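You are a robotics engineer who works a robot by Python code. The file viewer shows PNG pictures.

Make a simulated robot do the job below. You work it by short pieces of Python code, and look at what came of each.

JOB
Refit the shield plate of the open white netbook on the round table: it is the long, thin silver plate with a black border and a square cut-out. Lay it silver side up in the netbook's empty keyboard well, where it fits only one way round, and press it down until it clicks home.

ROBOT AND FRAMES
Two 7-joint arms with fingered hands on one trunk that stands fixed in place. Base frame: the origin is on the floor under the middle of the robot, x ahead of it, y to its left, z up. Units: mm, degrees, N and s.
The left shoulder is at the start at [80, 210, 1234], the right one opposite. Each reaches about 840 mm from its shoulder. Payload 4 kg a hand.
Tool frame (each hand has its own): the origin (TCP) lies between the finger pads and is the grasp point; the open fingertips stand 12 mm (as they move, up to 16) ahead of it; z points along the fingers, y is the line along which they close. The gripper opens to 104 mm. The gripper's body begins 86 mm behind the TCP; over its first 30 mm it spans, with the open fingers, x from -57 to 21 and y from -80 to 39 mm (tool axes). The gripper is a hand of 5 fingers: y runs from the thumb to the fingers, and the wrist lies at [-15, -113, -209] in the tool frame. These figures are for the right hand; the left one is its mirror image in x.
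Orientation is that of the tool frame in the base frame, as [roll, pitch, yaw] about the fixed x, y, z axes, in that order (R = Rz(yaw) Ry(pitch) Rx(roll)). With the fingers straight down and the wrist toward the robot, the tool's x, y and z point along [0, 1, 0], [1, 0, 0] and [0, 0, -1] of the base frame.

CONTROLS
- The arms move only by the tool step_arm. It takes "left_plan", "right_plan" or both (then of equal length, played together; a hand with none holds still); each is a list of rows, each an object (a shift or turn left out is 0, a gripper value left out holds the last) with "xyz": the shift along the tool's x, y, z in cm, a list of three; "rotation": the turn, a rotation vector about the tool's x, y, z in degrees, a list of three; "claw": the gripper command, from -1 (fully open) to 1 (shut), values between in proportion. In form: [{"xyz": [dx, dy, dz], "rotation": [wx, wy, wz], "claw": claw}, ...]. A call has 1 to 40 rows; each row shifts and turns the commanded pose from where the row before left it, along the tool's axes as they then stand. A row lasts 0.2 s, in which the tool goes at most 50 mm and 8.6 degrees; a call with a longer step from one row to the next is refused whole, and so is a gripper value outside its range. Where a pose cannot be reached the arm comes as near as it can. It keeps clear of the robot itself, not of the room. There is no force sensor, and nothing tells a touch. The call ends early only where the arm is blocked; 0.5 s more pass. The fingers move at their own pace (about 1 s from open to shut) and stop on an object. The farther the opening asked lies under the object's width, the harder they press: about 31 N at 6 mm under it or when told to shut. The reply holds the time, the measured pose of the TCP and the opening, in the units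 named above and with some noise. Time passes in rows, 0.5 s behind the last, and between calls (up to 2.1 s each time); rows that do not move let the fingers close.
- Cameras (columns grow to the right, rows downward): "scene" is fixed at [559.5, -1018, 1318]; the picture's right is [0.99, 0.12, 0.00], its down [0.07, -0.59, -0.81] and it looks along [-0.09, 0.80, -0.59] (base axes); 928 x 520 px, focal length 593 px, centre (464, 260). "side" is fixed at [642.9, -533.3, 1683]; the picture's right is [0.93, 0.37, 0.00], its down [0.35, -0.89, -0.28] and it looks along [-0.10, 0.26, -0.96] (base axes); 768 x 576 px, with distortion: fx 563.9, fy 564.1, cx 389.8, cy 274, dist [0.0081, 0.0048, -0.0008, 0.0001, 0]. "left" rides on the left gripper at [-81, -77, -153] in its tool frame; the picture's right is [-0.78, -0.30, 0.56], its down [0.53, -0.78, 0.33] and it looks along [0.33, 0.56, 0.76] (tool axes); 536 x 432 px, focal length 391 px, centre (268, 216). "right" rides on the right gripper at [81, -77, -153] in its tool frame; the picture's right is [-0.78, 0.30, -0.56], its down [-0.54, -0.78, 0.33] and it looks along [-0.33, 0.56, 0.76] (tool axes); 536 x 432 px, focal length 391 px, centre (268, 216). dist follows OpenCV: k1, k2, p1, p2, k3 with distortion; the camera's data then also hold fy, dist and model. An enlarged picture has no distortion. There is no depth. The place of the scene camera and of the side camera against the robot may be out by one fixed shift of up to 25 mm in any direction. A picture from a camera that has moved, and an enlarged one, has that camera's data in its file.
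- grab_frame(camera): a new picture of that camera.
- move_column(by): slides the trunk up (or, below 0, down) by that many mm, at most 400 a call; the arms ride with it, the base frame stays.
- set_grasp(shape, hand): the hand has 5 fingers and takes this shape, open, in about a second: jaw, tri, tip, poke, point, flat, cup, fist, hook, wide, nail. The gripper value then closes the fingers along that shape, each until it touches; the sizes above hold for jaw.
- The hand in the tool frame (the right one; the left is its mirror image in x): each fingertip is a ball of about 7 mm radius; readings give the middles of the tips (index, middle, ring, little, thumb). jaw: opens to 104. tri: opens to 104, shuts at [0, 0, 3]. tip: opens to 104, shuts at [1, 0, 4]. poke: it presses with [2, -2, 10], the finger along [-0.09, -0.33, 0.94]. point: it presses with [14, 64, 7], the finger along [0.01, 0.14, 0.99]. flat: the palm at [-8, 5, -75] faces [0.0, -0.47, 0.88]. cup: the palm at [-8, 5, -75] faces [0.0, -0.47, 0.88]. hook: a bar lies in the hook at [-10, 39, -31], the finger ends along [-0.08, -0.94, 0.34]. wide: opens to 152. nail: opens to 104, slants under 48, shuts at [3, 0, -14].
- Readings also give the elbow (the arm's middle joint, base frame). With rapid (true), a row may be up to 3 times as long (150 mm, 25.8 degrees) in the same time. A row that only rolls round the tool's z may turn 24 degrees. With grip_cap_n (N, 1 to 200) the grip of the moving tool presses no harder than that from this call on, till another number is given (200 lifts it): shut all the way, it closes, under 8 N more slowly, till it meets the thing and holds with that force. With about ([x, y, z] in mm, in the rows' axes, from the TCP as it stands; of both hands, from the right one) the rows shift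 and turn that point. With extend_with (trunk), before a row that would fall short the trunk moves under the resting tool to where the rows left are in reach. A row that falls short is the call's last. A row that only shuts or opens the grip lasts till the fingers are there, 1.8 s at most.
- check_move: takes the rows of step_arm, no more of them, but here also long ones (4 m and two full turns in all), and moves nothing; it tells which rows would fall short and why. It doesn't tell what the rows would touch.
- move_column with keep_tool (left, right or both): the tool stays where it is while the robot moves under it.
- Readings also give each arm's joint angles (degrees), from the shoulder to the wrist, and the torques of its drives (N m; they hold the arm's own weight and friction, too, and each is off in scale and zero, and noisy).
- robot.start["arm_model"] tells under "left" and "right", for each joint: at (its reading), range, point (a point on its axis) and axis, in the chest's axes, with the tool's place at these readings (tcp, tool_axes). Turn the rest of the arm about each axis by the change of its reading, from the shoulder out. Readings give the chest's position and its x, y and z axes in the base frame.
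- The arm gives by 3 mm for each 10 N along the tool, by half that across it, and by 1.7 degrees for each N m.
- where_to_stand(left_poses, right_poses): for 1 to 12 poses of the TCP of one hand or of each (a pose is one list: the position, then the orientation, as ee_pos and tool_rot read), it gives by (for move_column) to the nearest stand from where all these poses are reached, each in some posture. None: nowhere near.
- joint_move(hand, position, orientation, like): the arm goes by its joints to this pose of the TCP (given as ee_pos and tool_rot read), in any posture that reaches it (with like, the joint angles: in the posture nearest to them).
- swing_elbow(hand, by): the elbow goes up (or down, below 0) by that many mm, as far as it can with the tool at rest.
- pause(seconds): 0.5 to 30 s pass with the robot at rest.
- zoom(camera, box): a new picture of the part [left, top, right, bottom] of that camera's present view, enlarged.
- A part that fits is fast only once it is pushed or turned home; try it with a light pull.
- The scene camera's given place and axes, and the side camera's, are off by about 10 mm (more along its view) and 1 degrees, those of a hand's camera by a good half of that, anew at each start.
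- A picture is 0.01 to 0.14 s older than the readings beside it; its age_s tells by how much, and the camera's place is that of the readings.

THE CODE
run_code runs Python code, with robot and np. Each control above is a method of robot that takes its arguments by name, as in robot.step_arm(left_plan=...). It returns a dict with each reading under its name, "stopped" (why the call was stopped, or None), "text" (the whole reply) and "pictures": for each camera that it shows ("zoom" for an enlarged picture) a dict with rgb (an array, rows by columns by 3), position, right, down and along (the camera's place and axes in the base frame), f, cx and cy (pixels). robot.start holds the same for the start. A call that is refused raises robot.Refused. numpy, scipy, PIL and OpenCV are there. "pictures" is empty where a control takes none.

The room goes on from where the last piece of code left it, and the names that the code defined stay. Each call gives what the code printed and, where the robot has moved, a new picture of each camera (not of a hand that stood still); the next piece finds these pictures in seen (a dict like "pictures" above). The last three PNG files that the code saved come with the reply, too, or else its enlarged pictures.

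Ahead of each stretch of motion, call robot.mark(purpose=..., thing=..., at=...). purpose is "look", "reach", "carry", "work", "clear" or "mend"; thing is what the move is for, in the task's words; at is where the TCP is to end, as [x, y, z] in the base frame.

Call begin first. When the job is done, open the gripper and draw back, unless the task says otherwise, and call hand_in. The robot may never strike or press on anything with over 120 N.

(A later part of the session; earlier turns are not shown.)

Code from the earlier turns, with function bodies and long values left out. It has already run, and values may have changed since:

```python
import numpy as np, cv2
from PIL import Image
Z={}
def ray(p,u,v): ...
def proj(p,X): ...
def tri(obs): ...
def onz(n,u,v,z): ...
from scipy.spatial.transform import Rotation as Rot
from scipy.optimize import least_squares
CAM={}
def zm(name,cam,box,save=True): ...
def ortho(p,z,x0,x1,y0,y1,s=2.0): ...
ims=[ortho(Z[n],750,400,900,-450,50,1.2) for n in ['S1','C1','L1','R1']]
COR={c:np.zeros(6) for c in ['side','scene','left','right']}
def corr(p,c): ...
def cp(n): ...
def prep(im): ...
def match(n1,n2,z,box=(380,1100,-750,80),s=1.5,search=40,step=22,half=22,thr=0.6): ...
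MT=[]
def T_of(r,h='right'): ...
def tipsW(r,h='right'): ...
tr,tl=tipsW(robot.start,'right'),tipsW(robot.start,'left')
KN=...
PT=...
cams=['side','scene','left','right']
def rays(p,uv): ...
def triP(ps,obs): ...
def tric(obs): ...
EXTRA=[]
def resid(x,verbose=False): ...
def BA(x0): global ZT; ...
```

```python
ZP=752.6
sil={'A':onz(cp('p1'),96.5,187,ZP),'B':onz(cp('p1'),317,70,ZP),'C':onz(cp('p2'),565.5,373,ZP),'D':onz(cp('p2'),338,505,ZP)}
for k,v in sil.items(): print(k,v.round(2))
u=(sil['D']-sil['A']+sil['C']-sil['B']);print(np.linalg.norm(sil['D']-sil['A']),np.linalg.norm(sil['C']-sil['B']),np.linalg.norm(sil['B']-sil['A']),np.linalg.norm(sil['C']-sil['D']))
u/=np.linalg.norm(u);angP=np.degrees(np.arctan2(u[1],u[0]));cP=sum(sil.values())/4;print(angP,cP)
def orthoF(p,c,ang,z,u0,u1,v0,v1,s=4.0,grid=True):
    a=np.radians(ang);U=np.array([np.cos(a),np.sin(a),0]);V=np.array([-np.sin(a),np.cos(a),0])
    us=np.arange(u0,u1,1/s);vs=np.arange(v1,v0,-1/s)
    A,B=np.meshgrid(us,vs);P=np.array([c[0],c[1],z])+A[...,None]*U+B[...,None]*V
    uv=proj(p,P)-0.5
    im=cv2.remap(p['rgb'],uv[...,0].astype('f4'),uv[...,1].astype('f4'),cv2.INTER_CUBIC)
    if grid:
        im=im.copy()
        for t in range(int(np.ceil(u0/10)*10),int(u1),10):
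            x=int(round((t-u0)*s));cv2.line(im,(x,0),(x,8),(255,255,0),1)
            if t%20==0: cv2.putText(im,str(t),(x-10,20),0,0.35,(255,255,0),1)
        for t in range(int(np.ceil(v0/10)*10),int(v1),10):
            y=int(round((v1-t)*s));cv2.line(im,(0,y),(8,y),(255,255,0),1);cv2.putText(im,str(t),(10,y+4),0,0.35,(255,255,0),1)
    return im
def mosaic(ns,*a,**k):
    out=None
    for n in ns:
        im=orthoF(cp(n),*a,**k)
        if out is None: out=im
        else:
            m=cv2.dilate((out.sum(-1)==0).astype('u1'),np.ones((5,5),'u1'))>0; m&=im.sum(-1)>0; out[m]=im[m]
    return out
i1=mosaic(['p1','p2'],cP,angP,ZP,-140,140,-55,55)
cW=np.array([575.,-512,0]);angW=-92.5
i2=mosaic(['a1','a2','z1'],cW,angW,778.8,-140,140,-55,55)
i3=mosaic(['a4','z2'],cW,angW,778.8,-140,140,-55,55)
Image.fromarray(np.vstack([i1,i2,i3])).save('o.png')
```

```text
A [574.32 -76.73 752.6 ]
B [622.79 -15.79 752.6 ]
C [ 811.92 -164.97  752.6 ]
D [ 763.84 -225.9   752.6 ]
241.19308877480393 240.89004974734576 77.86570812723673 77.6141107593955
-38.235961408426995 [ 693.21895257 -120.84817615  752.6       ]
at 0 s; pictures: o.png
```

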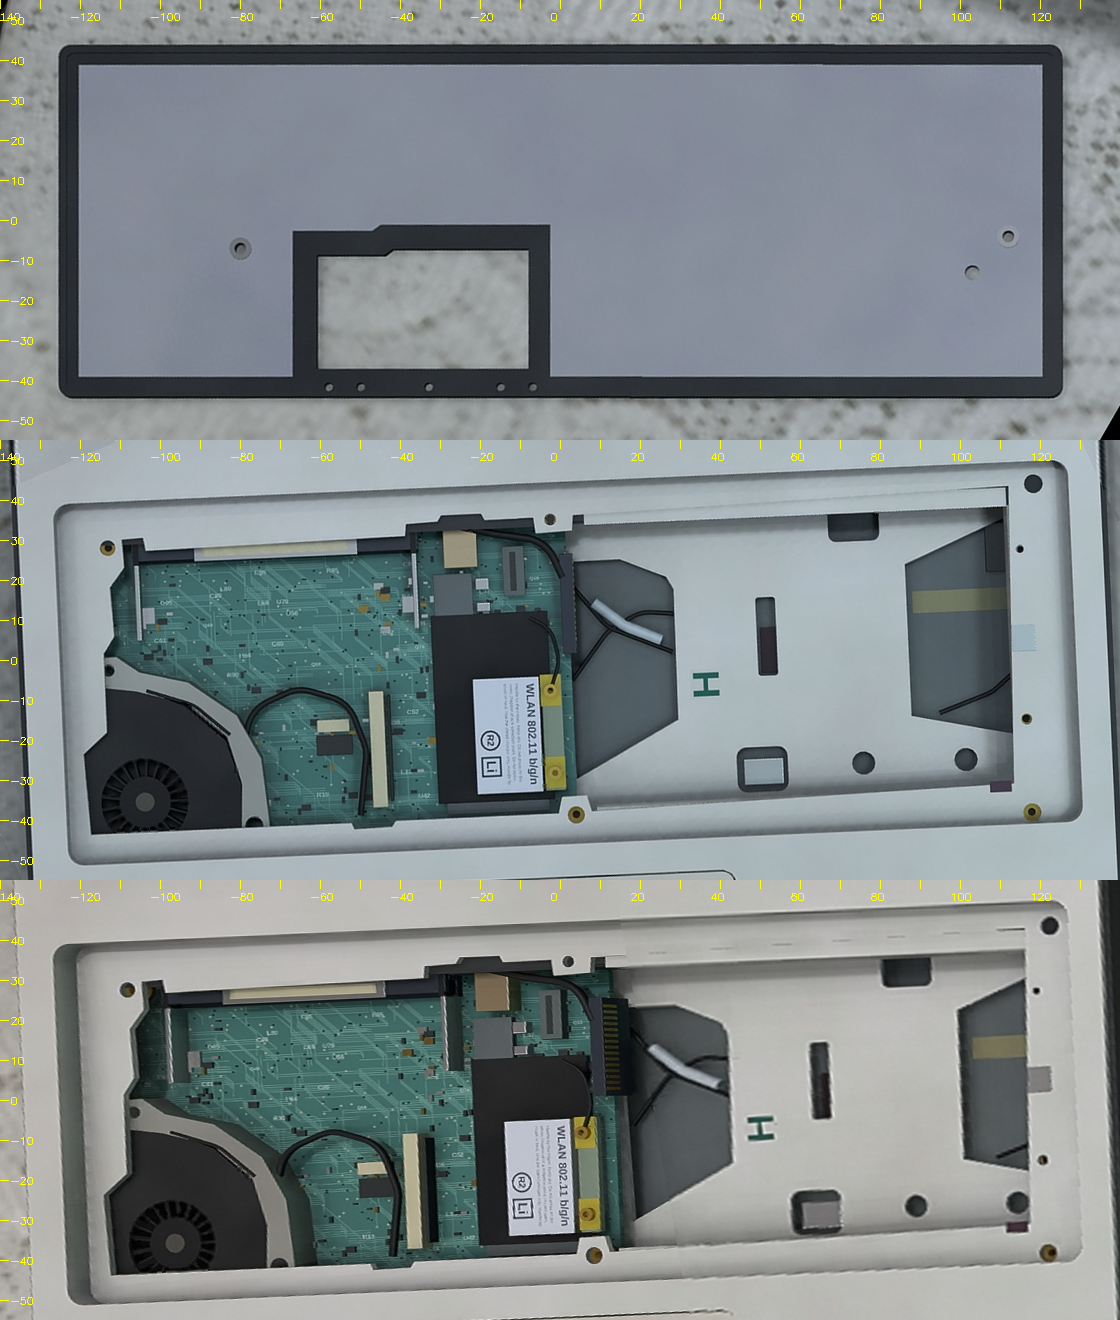

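```python
def edge_pts(p,c,ang,z,axis,pos,ts,win=3.0,sign=0,half=2.0):
    # axis 'u': edge lies at u=pos, ts are v values ; axis 'v' likewise
    a=np.radians(ang);U=np.array([np.cos(a),np.sin(a),0]);V=np.array([-np.sin(a),np.cos(a),0])
    N,Tn=(U,V) if axis=='u' else (V,U)
    g=cv2.cvtColor(p['rgb'],cv2.COLOR_RGB2GRAY).astype('f4');out=[]
    ns=np.arange(-win,win+1e-6,0.05)+pos
    for t in ts:
        A,B=np.meshgrid(ns,t+np.linspace(-half,half,21))
        P=np.array([c[0],c[1],z])+A[...,None]*N+B[...,None]*Tn
        uv=proj(p,P)-0.5
        if uv[...,0].min()<1 or uv[...,1].min()<1 or uv[...,0].max()>g.shape[1]-2 or uv[...,1].max()>g.shape[0]-2: continue
        pr=cv2.remap(g,uv[...,0].astype('f4'),uv[...,1].astype('f4'),cv2.INTER_LINEAR).mean(0)
        d=np.gradient(cv2.GaussianBlur(pr[None],(0,0),2)[0])
        d=np.abs(d) if sign==0 else d*sign
        i=np.argmax(d);out.append((t,round(ns[i],2),round(float(d[i]),2)))
    return out
cW=np.array([575.,-513.5,0]);angW=-90.0
for n in ['a1','a2','a4','z2']:
    print(n)
    print(' u-',edge_pts(cp(n),cW,angW,778.8,'u',-126.5,[-35,-15,15,35],2,-1))
    print(' u+',edge_pts(cp(n),cW,angW,778.8,'u',126.5,[-35,-15,15,35],2,1))
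    print(' v-',edge_pts(cp(n),cW,angW,778.8,'v',-45,range(-110,120,30),2,-1))
    print(' v+',edge_pts(cp(n),cW,angW,778.8,'v',45,range(-110,120,30),2,1))
for n in ['p1','p2']:
    print(n)
    print(' u-',edge_pts(cp(n),cP,angP,ZP,'u',-125.5,[-35,-15,15,35],2,-1))
    print(' u+',edge_pts(cp(n),cP,angP,ZP,'u',125.5,[-35,-15,15,35],2,1))
    print(' v-',edge_pts(cp(n),cP,angP,ZP,'v',-44,range(-110,120,30),1.5,-1))
    print(' v+',edge_pts(cp(n),cP,angP,ZP,'v',44,range(-110,120,30),2,1))
print('cut',edge_pts(cp('p1'),cP,angP,ZP,'v',-7.3,[-35,-25,-15],2,-1),edge_pts(cp('p1'),cP,angP,ZP,'v',-37,[-35,-25,-15],2,1),edge_pts(cp('p1'),cP,angP,ZP,'u',-8,[-30,-15],2,-1),edge_pts(cp('p1'),cP,angP,ZP,'u',-60.5,[-30,-15],2,1))
Z['scene0']=robot.start['pictures']['scene'];CAM['scene0']='scene';Z['side0']=robot.start['pictures']['side'];CAM['side0']='side'
print('lidTL',tric([('scene0',699,214),('side0',514,355)]))
print('lidTR',tric([('scene0',756,380),('side0',445,564)]))
print('hingeL',tric([('scene0',595,298),('side0',433,345)]))
print('radio ant',tric([('scene0',673,160),('side0',585,197)]))
zm('a5','scene',[535,178,615,223])
```

```text
a1
 u- [(-35, np.float64(-126.6), 10.05), (-15, np.float64(-126.6), 8.82), (15, np.float64(-126.65), 9.68), (35, np.float64(-126.65), 9.46)]
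 u+ []
 v- [(-110, np.float64(-46.0), 10.66), (-80, np.float64(-46.0), 9.78), (-50, np.float64(-45.95), 9.93), (-20, np.float64(-45.95), 9.49), (10, np.float64(-45.95), 9.86)]
 v+ [(-110, np.float64(44.5), 10.69), (-80, np.float64(44.55), 12.16), (-50, np.float64(44.55), 10.67), (-20, np.float64(44.6), 10.98)]
a2
 u- []
 u+ [(-35, np.float64(127.35), 11.77), (-15, np.float64(127.35), 11.44), (15, np.float64(127.3), 12.11), (35, np.float64(127.3), 12.8)]
 v- [(40, np.float64(-45.9), 8.92), (70, np.float64(-45.9), 9.39), (100, np.float64(-45.9), 9.78)]
 v+ [(10, np.float64(44.65), 11.03), (40, np.float64(44.65), 10.43), (70, np.float64(44.65), 10.54), (100, np.float64(44.65), 10.27)]
a4
 u- [(-35, np.float64(-126.7), 9.3), (-15, np.float64(-126.75), 9.82), (15, np.float64(-126.75), 8.12), (35, np.float64(-126.75), 8.76)]
 u+ []
 v- [(-110, np.float64(-46.0), 11.23), (-80, np.float64(-46.0), 11.58), (-50, np.float64(-45.95), 11.84), (-20, np.float64(-45.95), 12.49), (10, np.float64(-45.95), 11.16)]
 v+ [(-110, np.float64(44.55), 15.17), (-80, np.float64(44.55), 13.39), (-50, np.float64(44.55), 12.7), (-20, np.float64(44.55), 13.37), (10, np.float64(44.6), 10.98)]
z2
 u- [(-35, np.float64(-126.7), 5.68), (-15, np.float64(-126.55), 4.6), (15, np.float64(-126.6), 4.99), (35, np.float64(-126.65), 4.13)]
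 u+ [(-35, np.float64(127.25), 1.21), (-15, np.float64(127.25), 1.16), (15, np.float64(127.25), 1.32), (35, np.float64(127.2), 1.43)]
 v- [(-110, np.float64(-46.1), 3.87), (-80, np.float64(-46.0), 4.18), (-50, np.float64(-46.0), 3.88), (-20, np.float64(-46.1), 5.31), (10, np.float64(-45.85), 6.29), (40, np.float64(-45.9), 5.13), (70, np.float64(-45.9), 5.03), (100, np.float64(-45.85), 8.12)]
 v+ [(-110, np.float64(44.25), 5.93), (-80, np.float64(44.35), 6.39), (-50, np.float64(44.45), 9.63), (-20, np.float64(44.45), 8.2), (10, np.float64(44.45), 9.81), (40, np.float64(44.45), 7.02), (70, np.float64(44.5), 5.8), (100, np.float64(44.7), 10.15)]
p1
 u- [(-35, np.float64(-125.5), 11.95), (-15, np.float64(-125.5), 12.38), (15, np.float64(-125.5), 12.21), (35, np.float64(-125.5), 11.87)]
 u+ []
 v- [(-110, np.float64(-44.5), 12.08), (-80, np.float64(-44.5), 12.13), (-50, np.float64(-44.45), 12.58), (-20, np.float64(-44.4), 12.21), (10, np.float64(-44.4), 10.6)]
 v+ [(-110, np.float64(43.95), 11.9), (-80, np.float64(43.95), 10.93), (-50, np.float64(44.0), 12.06), (-20, np.float64(44.0), 10.44), (10, np.float64(44.05), 11.59), (40, np.float64(44.05), 9.55)]
p2
 u- []
 u+ [(-35, np.float64(125.65), 6.69), (-15, np.float64(125.6), 11.12), (15, np.float64(125.6), 10.6), (35, np.float64(125.6), 11.49)]
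 v- [(-20, np.float64(-44.5), 12.54), (10, np.float64(-44.5), 10.27), (40, np.float64(-44.5), 11.97), (70, np.float64(-44.45), 12.68), (100, np.float64(-44.5), 12.04)]
 v+ [(10, np.float64(43.95), 12.23), (40, np.float64(43.95), 9.41), (70, np.float64(43.95), 11.53), (100, np.float64(44.0), 12.25)]
cut [(-35, np.float64(-7.5), 12.75), (-25, np.float64(-7.5), 13.68), (-15, np.float64(-7.5), 13.68)] [(-35, np.float64(-37.1), 12.13), (-25, np.float64(-37.05), 9.39), (-15, np.float64(-37.05), 11.57)] [(-30, np.float64(-8.0), 12.87), (-15, np.float64(-8.0), 12.47)] [(-30, np.float64(-60.6), 11.47), (-15, np.float64(-60.6), 9.72)]
lidTL (array([ 755.12, -375.43,  924.07]), array([1.59, 1.59]))
lidTR (array([ 754.95, -645.33,  925.23]), array([0.38, 0.38]))
hingeL (array([ 650.64, -377.83,  781.55]), array([0.06, 0.06]))
radio ant (array([787.88, -79.22, 849.49]), array([2.86, 2.86]))
at 0 s; pictures: a5.png
```

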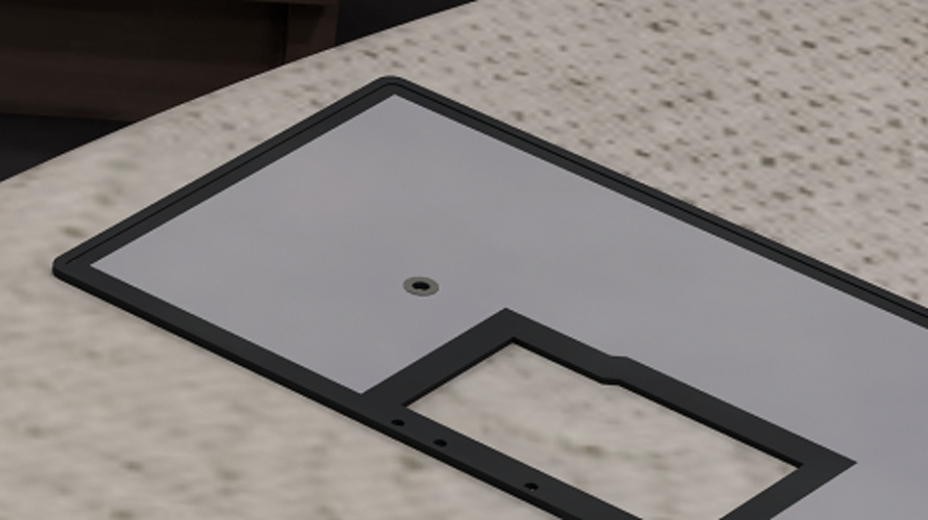

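```python
cW=np.array([574.32,-513.83,778.8]);angW=-89.96
def UV(ang):
    a=np.radians(ang);return np.array([np.cos(a),np.sin(a),0]),np.array([-np.sin(a),np.cos(a),0])
def Rdown(ang):
    # tool y along heading ang, z down
    a=np.radians(ang);y=np.array([np.cos(a),np.sin(a),0]);z=np.array([0,0,-1.]);return np.stack([np.cross(y,z),y,z],1)
def eul(R): return Rot.from_matrix(R).as_euler('xyz',degrees=True)
UP,VP=UV(angP);UW,VW=UV(angW)
def rows_from(p0,R0,poses):
    rows=[];p,R=p0.copy(),R0.copy()
    for q,Q,c in poses:
        r={'xyz':[float(t) for t in R.T@(q-p)/10],'rotation':[float(t) for t in np.degrees(Rot.from_matrix(R.T@Q).as_rotvec())]}
        if c is not None: r['claw']=float(np.clip(c,-1,1))
        rows.append(r);p,R=q,Q
    return rows
CMD={'p':np.array(robot.start['right_ee_pos'],float),'R':T_of(robot.start)[1]}
g=cP+UP*(-18)+VP*18.25
pg=np.array([g[0],g[1],800.]);Rg=Rdown(angP+90)
w=cW+UW*(-18)+VW*18.25
print(pg,eul(Rg),w)
print(robot.where_to_stand(right_poses=[[g[0],g[1],742,*eul(Rg)],[g[0],g[1],850,*eul(Rg)],[w[0],w[1],770,*eul(Rdown(0))],[575,-620,780,*eul(Rdown(0))]])['text'])
poses=[(np.array([500,-250,900.]),Rdown(30),None),(pg,Rg,None),(np.array([g[0],g[1],742]),Rg,None),(np.array([g[0],g[1],830]),Rg,None),(np.array([570,-350,830]),Rdown(10),None),(np.array([w[0],w[1],830]),Rdown(0),None),(np.array([w[0],w[1],770]),Rdown(0),None)]
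print(robot.check_move(right_plan=rows_from(CMD['p'],CMD['R'],poses))['text'])
```

```text
[690.37547043 -95.37314702 800.        ] [180.           0.         141.76403859] [ 592.55742918 -495.81726348  778.8       ]
by: None
right hand would fall short: row 3 (row 3: joint 4 at its end (1 is at the shoulder); short by 39.0 mm and 0.0 degrees; another posture of the arm reaches the last pose; with extend_with the robot looks for a place from which the rows are in reach)
right fingertips at the last pose, as now bent (base frame): [[649.0, -491.0, 768.0], [650.0, -508.0, 767.0], [650.0, -525.0, 771.0], [648.0, -540.0, 790.0], [532.0, -496.0, 768.0]]
at 0 s; pictures: scene, side
```

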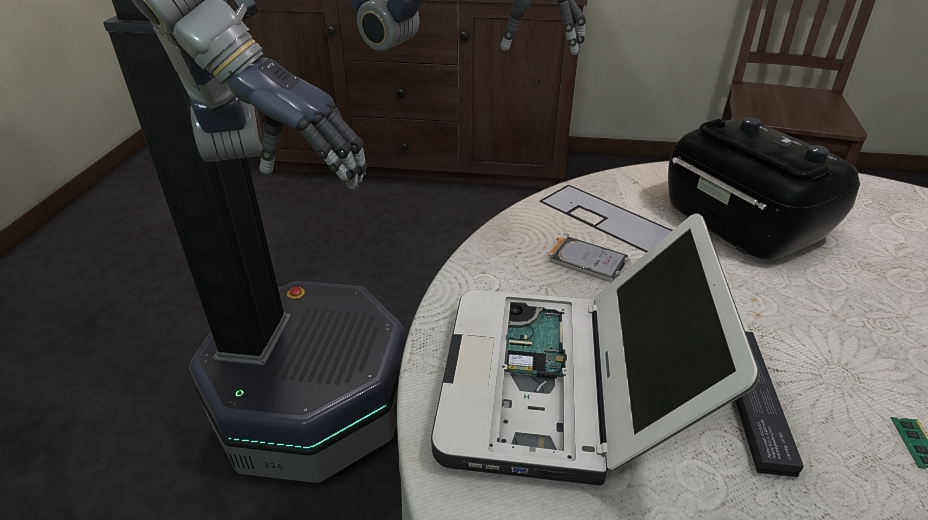

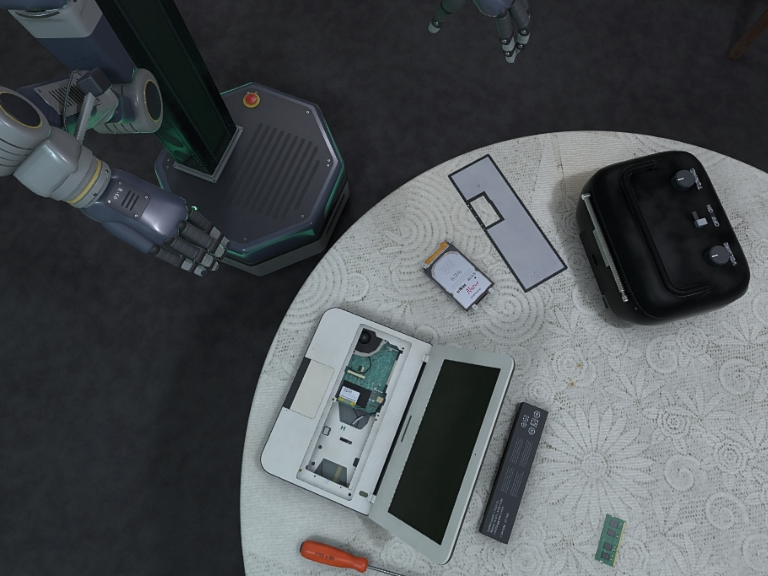

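```python
for P in [[g[0],g[1],742,*eul(Rg)],[g[0],g[1],760,*eul(Rg)],[g[0],g[1],850,*eul(Rg)],[w[0],w[1],770,*eul(Rdown(0))],[575,-620,780,*eul(Rdown(0))]]:
    print(np.round(P),robot.where_to_stand(right_poses=[[float(t) for t in P]])['text'])
AM=robot.start['arm_model']['right']
q0=np.array(AM['at']);QR=np.array(AM['range'])
def fk(q,AM=AM):
    R=np.eye(3);t=np.zeros(3);pts=[]
    for i in range(7):
        ax=np.array(AM['axis'][i]);ax=ax/np.linalg.norm(ax);pt=np.array(AM['point'][i])
        pts.append(R@pt+t)
        Ri=Rot.from_rotvec(ax*np.radians(q[i]-AM['at'][i])).as_matrix()
        t=R@(pt-Ri@pt)+t;R=R@Ri
    return R@np.array(AM['tcp'])+t,R@np.array(AM['tool_axes']).T,np.array(pts)
CH=np.array(robot.start['chest position']);CR=np.array(robot.start['chest axes']).T
def ik(p,R,dz,qi):
    pc=CR.T@(np.array(p)-CH-[0,0,dz]);Rc=CR.T@R
    def f(q):
        a,B,_=fk(q);U_,_,V_=np.linalg.svd(B)
        return np.r_[a-pc,np.degrees(Rot.from_matrix(Rc.T@U_@V_).as_rotvec())*3,(q-qi)*0.005]
    s=least_squares(f,np.clip(qi,QR[:,0]+3,QR[:,1]-3),bounds=(QR[:,0]+2,QR[:,1]-2))
    return s.x,np.linalg.norm(s.fun[:6])
for dz in [0,-60,-100,-140,-180]:
    print('dz',dz);q=q0.copy()
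    for p,R in [([500,-250,900],Rdown(30)),(pg,Rg),([g[0],g[1],742],Rg),([g[0],g[1],830],Rg),([570,-350,830],Rdown(10)),([w[0],w[1],770],Rdown(0)),([575,-620,780],Rdown(0))]:
        q,e=ik(p,R,dz,q);print('  ',q.round(0),round(e,1),(CH+[0,0,dz]+CR@fk(q)[2][3]).round(0))
```

```text
[690. -95. 742. 180.   0. 142.] by: -300.0
[690. -95. 760. 180.   0. 142.] by: -200.0
[690. -95. 850. 180.   0. 142.] by: -100.0
[ 593. -496.  770.  180.    0.   90.] by: -200.0
[ 575. -620.  780.  180.    0.   90.] by: None
dz 0
   [ 34.  23. -20.  97.  32. -89. -36.] 0.0 [ 159. -273.  950.]
   [ -1.  64. -10.   8.  45. -52. -67.] 0.0 [ 341. -210. 1083.]
   [ -2.  60.  -7.   4.  47. -42. -74.] 14.8 [ 331. -204. 1067.]
   [  0.  61. -11.  19.  42. -58. -60.] 0.0 [ 334. -215. 1071.]
   [ 22.  29.   3.  72.  20. -71. -37.] 0.0 [ 199. -259.  961.]
   [ 35.  46.   7.  35.  23. -53. -50.] 0.0 [ 246. -323. 1009.]
   [ 47.  64.  14.   4.  24. -44. -69.] 14.9 [ 262. -399. 1085.]
dz -60
   [ 32.  30. -18. 101.  34. -98. -30.] 0.0 [ 191. -289.  905.]
   [  2.  61. -15.  26.  43. -62. -55.] 0.0 [ 333. -224. 1010.]
   [ -1.  64. -12.   9.  47. -52. -66.] 0.0 [ 340. -212. 1022.]
   [  2.  61. -15.  31.  42. -67. -52.] 0.0 [ 334. -227. 1013.]
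   [ 26.  33.  -3.  79.  21. -80. -31.] 0.0 [ 211. -277.  911.]
   [ 36.  45.   1.  47.  23. -63. -43.] 0.0 [ 241. -329.  949.]
   [ 48.  70.   6.   4.  28. -53. -64.] 0.6 [ 267. -413. 1052.]
dz -100
   [  31.   36.  -16.  102.   36. -104.  -26.] 0.0 [ 216. -299.  880.]
   [  3.  62. -16.  32.  42. -68. -51.] 0.0 [ 335. -229.  975.]
   [  1.  61. -15.  22.  44. -59. -58.] 0.0 [ 333. -222.  971.]
   [  3.  63. -16.  35.  42. -72. -48.] 0.0 [ 339. -231.  981.]
   [ 28.  37.  -4.  81.  22. -86. -28.] 0.0 [ 224. -288.  881.]
   [ 37.  47.  -1.  52.  23. -69. -39.] 0.0 [ 244. -335.  914.]
   [ 48.  68.   3.  16.  28. -61. -58.] 0.0 [ 263. -409. 1001.]
dz -140
   [  30.   43.  -14.  102.   38. -110.  -22.] 0.0 [ 242. -308.  859.]
   [  3.  64. -17.  36.  42. -73. -47.] 0.0 [ 341. -232.  944.]
   [  2.  61. -16.  30.  43. -65. -53.] 0.0 [ 334. -227.  932.]
   [  4.  66. -17.  38.  41. -76. -45.] 0.0 [ 346. -233.  954.]
   [ 28.  41.  -5.  83.  23. -91. -26.] 0.0 [ 240. -298.  854.]
   [ 38.  49.  -2.  56.  23. -75. -36.] 0.0 [ 249. -343.  882.]
   [ 48.  68.   2.  23.  28. -68. -54.] 0.0 [ 263. -411.  963.]
dz -180
   [  32.   50.  -17.  101.   43. -113.  -17.] 0.0 [ 263. -330.  846.]
   [  5.  67. -21.  38.  45. -76. -44.] 0.0 [ 349. -241.  920.]
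   [  4.  63. -20.  35.  45. -70. -48.] 0.0 [ 339. -237.  901.]
   [  5.  70. -20.  39.  45. -79. -42.] 0.0 [ 355. -241.  933.]
   [ 31.  46. -10.  84.  26. -96. -21.] 0.0 [ 253. -320.  832.]
   [ 40.  53.  -7.  58.  26. -79. -32.] 0.0 [ 251. -359.  855.]
   [ 49.  70.  -3.  27.  31. -72. -50.] 0.0 [ 261. -419.  932.]
at 0 s; pictures: scene, side
```

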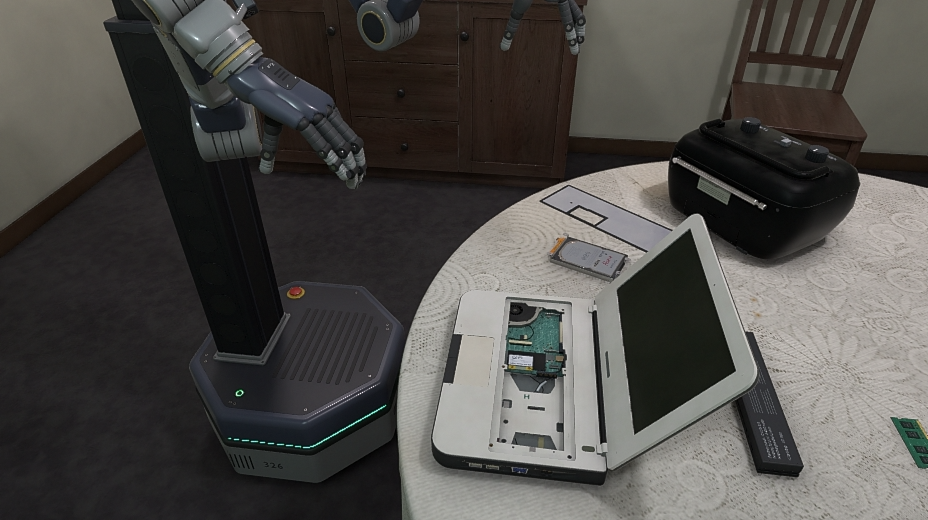

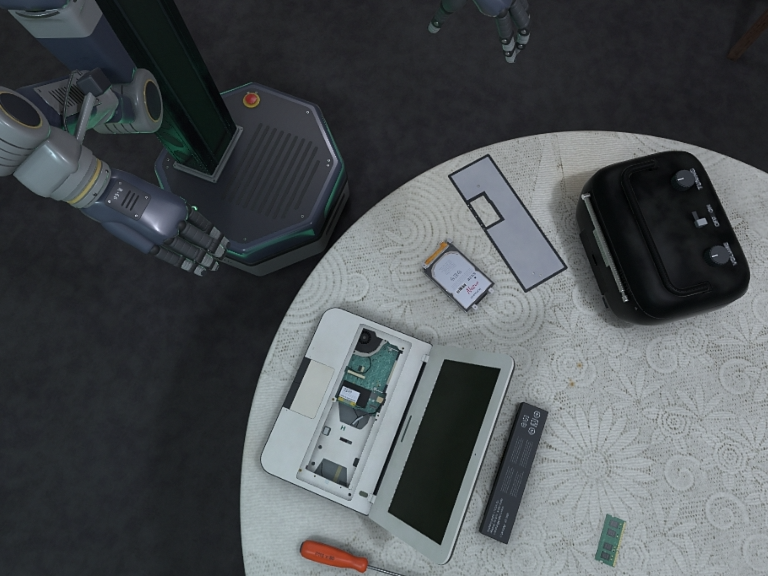

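```python
LOG=[]
def show(r,h='right'):
    LOG.append(r)
    print('t',r['time_s'],'stopped',r['stopped'],'pos',r[h+'_ee_pos'],'rot',r[h+'_tool_rot'],'gap',r[h+'_finger_gap'])
    print(' tips',r[h+'_fingertips']);print(' q',r[h+'_joint angles'],'tau',r[h+'_joint torques'],'chest',r['chest position'])
print('antenna',tric([('l1',221,62),('z0',655,203)]))
robot.mark(purpose='reach',thing='shield plate',at=[float(g[0]),float(g[1]),748.0])
r=robot.set_grasp(shape='nail',hand='right');show(r)
zm('h5','scene',[240,90,400,200]);zm('h6','side',[120,170,248,286])
```

```text
antenna (array([790.35, -79.55, 850.45]), array([0.15, 0.15]))
t 0.9 stopped None pos [281.0, -390.8, 960.1] rot [-179.9, -0.1, 90.1] gap 98.6
 tips [[-0.2, 58.1, 1.9], [-8.7, -2.6, -41.7], [-24.9, -7.0, -53.2], [-37.5, -8.9, -55.1], [0.1, -59.3, 1.9]]
 q [67.5, 8.9, -1.2, 128.9, 37.8, -115.4, -42.8] tau [-0.11, 4.71, 0.09, 3.85, 0.45, 0.61, -0.08] chest [2.8, -1.9, 1233.1]
at 1 s; pictures: scene, right, side, h5.png, h6.png
```

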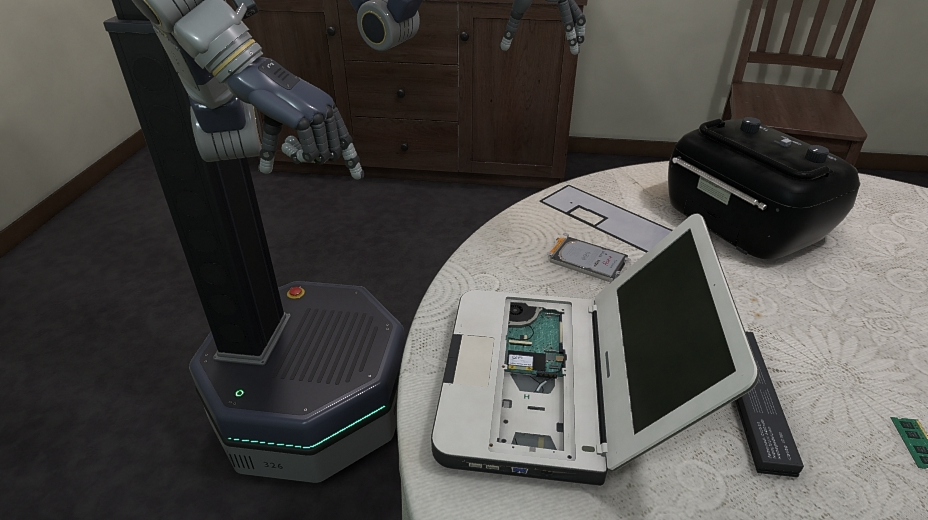

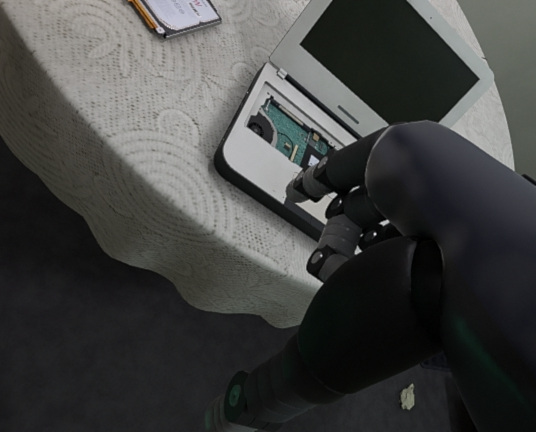

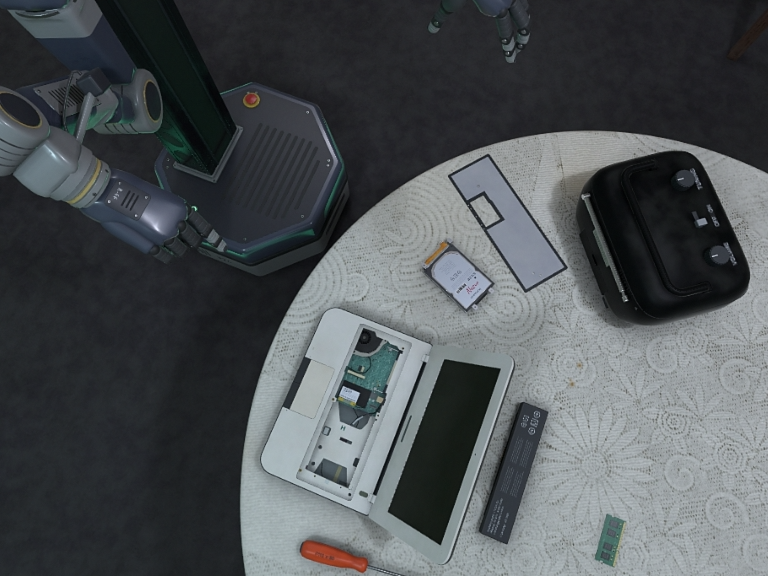

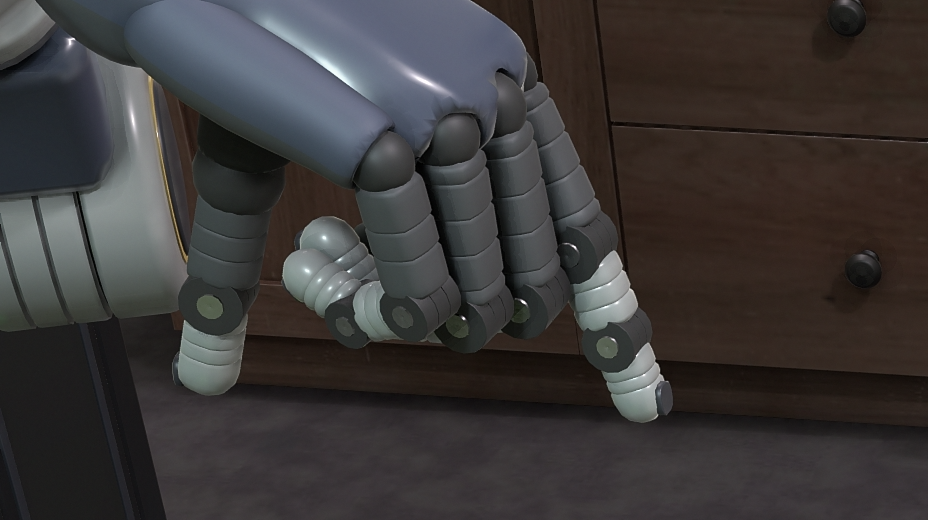

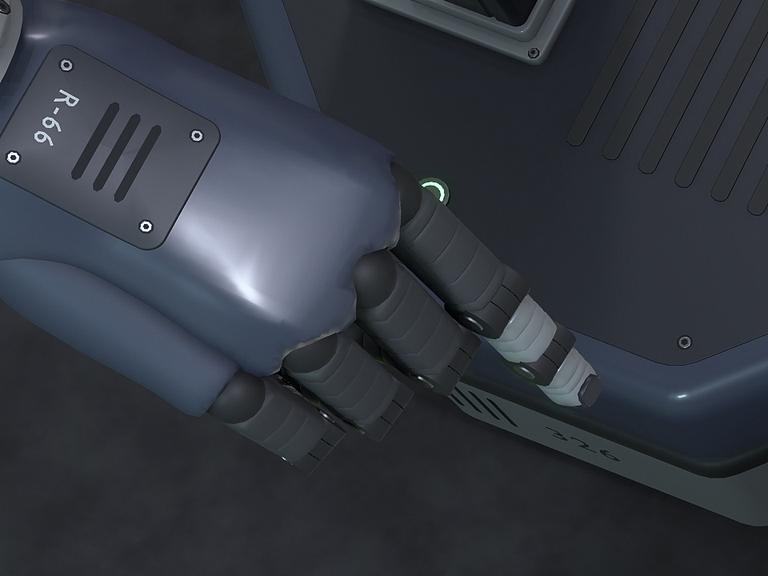

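```python
from scipy.spatial.transform import Slerp
def ease(n):
    t=np.arange(1,n+1)/n;return t*t*(3-2*t)
def line(p0,R0,p1,R1,n,c0=None,c1=None,e=True):
    sl=Slerp([0,1],Rot.from_matrix([R0,R1]));ts=ease(n) if e else np.arange(1,n+1)/n
    return [(p0+(np.array(p1)-p0)*t,sl(min(t,1)).as_matrix(),None if c1 is None else (c1 if c0 is None else c0+(c1-c0)*t)) for t in ts]
def claw(gap): return 1-2*gap/104.
def go(poses,**k):
    r=robot.step_arm(right_plan=rows_from(CMD['p'],CMD['R'],poses),**k)
    CMD['p'],CMD['R']=np.array(poses[-1][0],float),poses[-1][1]
    show(r);print(' cmd',CMD['p'].round(2),eul(CMD['R']).round(2),'err',(np.array(r['right_ee_pos'])-CMD['p']).round(2))
    if r['stopped'] or 'short' in r['text']: print(r['text'])
    return r
pl,Rl=T_of(robot.start,'left')
n=17
lrows=rows_from(pl,Rl,line(pl,Rl,pl+[-50,130,0],Rl,n))
P=line(CMD['p'],CMD['R'],[g[0],g[1],985],Rg,n,-1,claw(57))
print(robot.check_move(right_plan=rows_from(CMD['p'],CMD['R'],P),left_plan=lrows)['text'])
```

```text
every row is in reach
left fingertips at the last pose, as now bent (base frame): [[556.0, 132.0, 999.0], [557.0, 149.0, 998.0], [558.0, 166.0, 1002.0], [555.0, 181.0, 1021.0], [439.0, 138.0, 1000.0]]
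right fingertips at the last pose, as now bent (base frame): [[725.0, -50.0, 983.0], [695.0, -104.0, 1027.0], [705.0, -117.0, 1038.0], [713.0, -126.0, 1040.0], [653.0, -142.0, 983.0]]
at 1 s; pictures: scene, side
```

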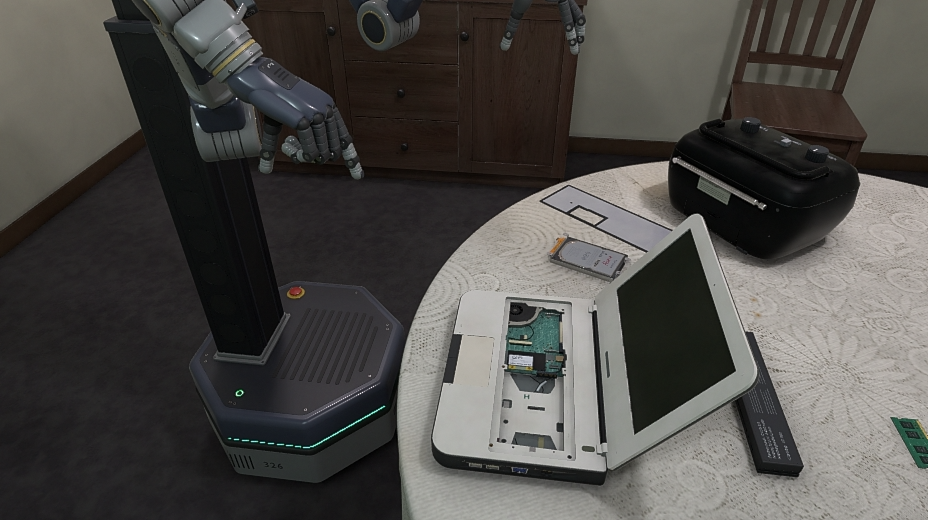

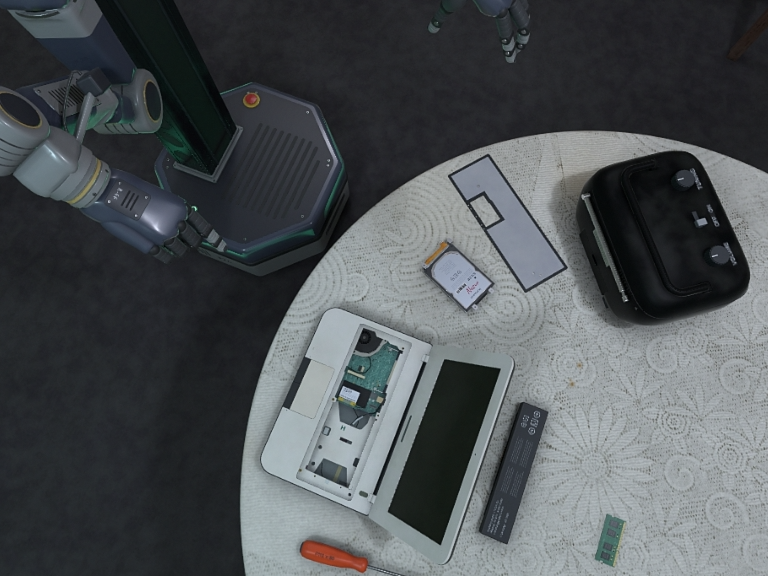

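```python
r=go(P,left_plan=lrows)
Z['Rhi']=r['pictures']['right'];CAM['Rhi']='right'
zm('Rhi1','right',[0,0,300,242],False)
rhi=r
r=robot.move_column(by=-175);show(r);CMD['p']=CMD['p']+[0,0,-175]
rpre=r
zm('g1','scene',[555,130,665,230]);zm('g2','right',[180,170,380,350])
```

```text
t 5.5 stopped None pos [690.5, -96.1, 983.8] rot [-179.8, 0.3, 141.3] gap 56.3
 tips [[0.3, 34.8, -7.3], [-9.4, -3.4, -47.4], [-25.1, -7.7, -55.7], [-35.8, -8.4, -61.6], [0.2, -35.9, -8.3]]
 q [6.2, 67.1, -23.5, 41.0, 46.4, -77.0, -41.6] tau [0.21, 16.31, 1.73, 5.67, 0.42, 0.52, -0.02] chest [3.3, 0.0, 1232.8]
 cmd [690.38 -95.37 985.  ] [180.     0.   141.76] err [ 0.12 -0.73 -1.2 ]
Traceback (most recent call last):
  File "code16", line 3, in <module>
    Z['Rhi']=r['pictures']['right'];CAM['Rhi']='right'
             ~~~~~~~~~~~~~^^^^^^^^^
KeyError: 'right'
at 6 s; pictures: scene, right, left, side
```

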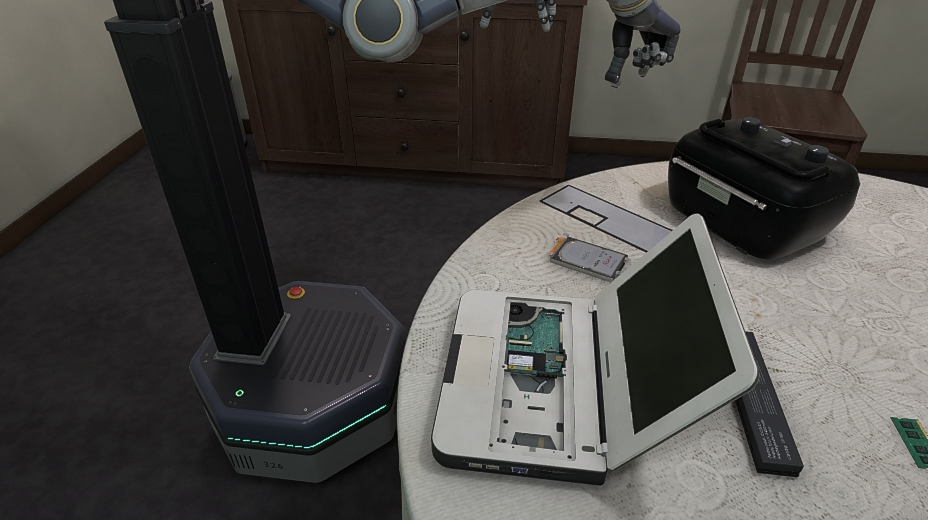

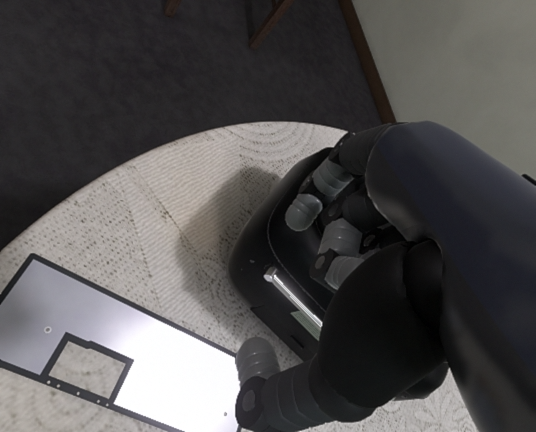

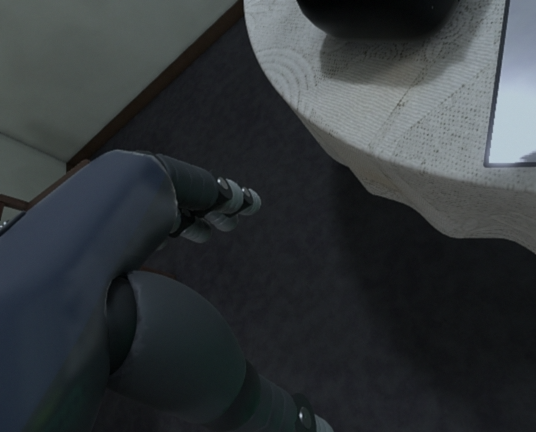

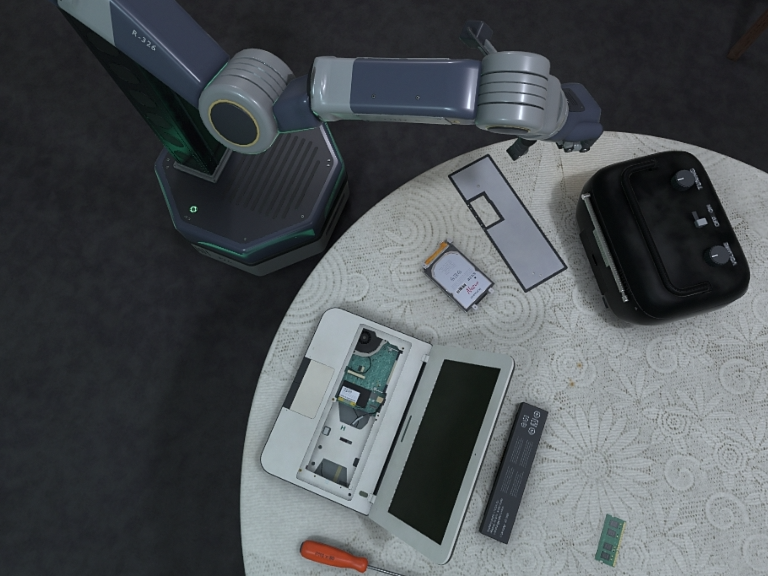

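```python
rhi=LOG[-1]
zm('Rhi1','right',[0,130,375,432],False)
zm('g1','scene',[590,20,700,95]);zm('g2','right',[270,160,360,240]);zm('g3','right',[205,320,315,420])
print(Z['g1']['f'],Z['g2']['f'],Z['g3']['f'])
print(proj(cp('g1'),tipsW(rhi)),proj(cp('g2'),tipsW(rhi)[0]),proj(cp('g3'),tipsW(rhi)[4]))
```

```text
4109.2 2110.3 1688.3
[[449.95983871 364.44670177]
 [423.78341861 230.07746702]
 [484.00939847 210.80042804]
 [532.44269174 193.79022043]
 [270.61402691 435.71640841]] [182.88755617 330.84256047] [258.20471338 167.88556585]
at 6 s; pictures: g1.png, g2.png, g3.png
```

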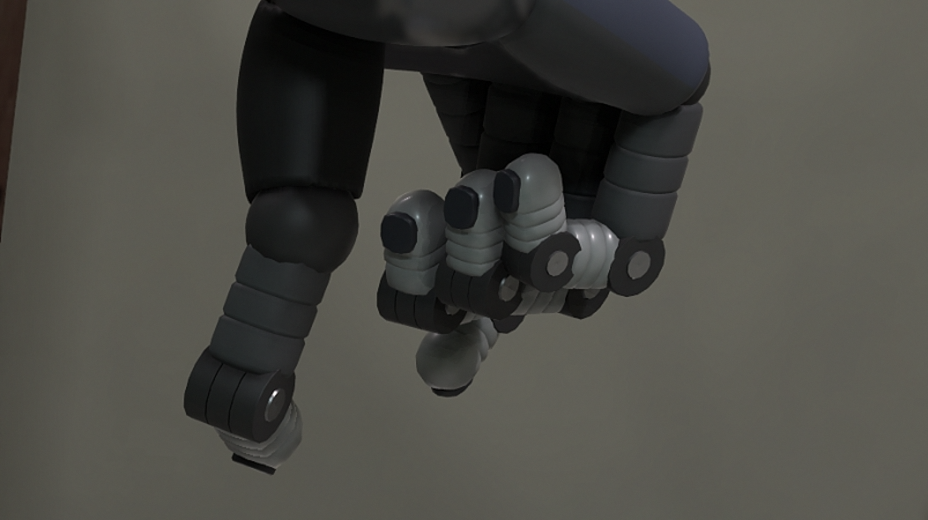

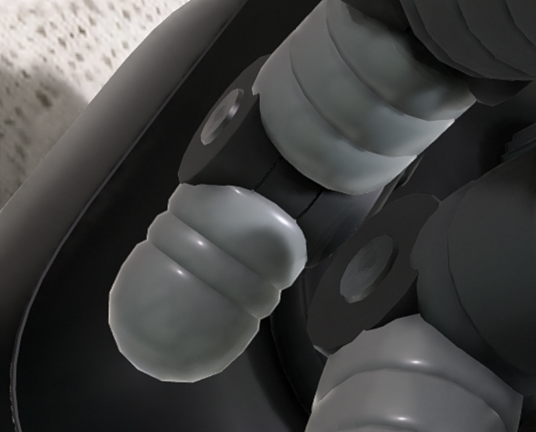

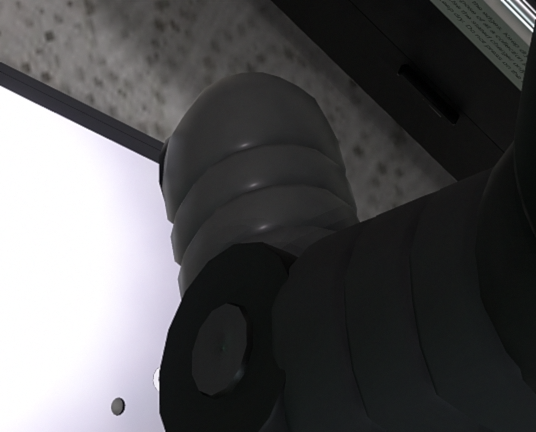

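```python
r=robot.move_column(by=-175);show(r);CMD['p']=CMD['p']+[0,0,-175]
rpre=r
zm('Rpre','right',[0,130,375,432],False)
c=proj(cp('scene0'),T_of(r)[0])
zm('g4','scene',[c[0]-50,c[1]-40,c[0]+50,c[1]+16])
c=proj(cp('side0'),T_of(r)[0])
zm('g5','side',[c[0]-64,c[1]-48,c[0]+64,c[1]+48])
Image.fromarray(Z['Rpre']['rgb']).save('Rpre.png')
print(proj(cp('g4'),tipsW(r))[[0,4]],proj(cp('g5'),tipsW(r))[[0,4]])
```

```text
t 8.2 stopped None pos [689.7, -95.9, 810.2] rot [-179.8, 0.2, 141.8] gap 56.3
 tips [[0.3, 34.8, -7.3], [-9.4, -3.4, -47.4], [-25.1, -7.7, -55.7], [-35.8, -8.4, -61.6], [0.2, -35.9, -8.3]]
 q [6.3, 67.5, -23.8, 40.5, 47.0, -76.9, -42.1] tau [-0.31, 16.8, 1.67, 5.29, 0.5, 0.68, -0.11] chest [3.9, 0.2, 1059.0]
[[574.44579726 273.88864786]
 [355.34036352 397.71164883]] [[495.53812798 217.19154352]
 [281.83258472 334.22906803]]
at 8 s; pictures: scene, right, left, side, g4.png, g5.png, Rpre.png
```

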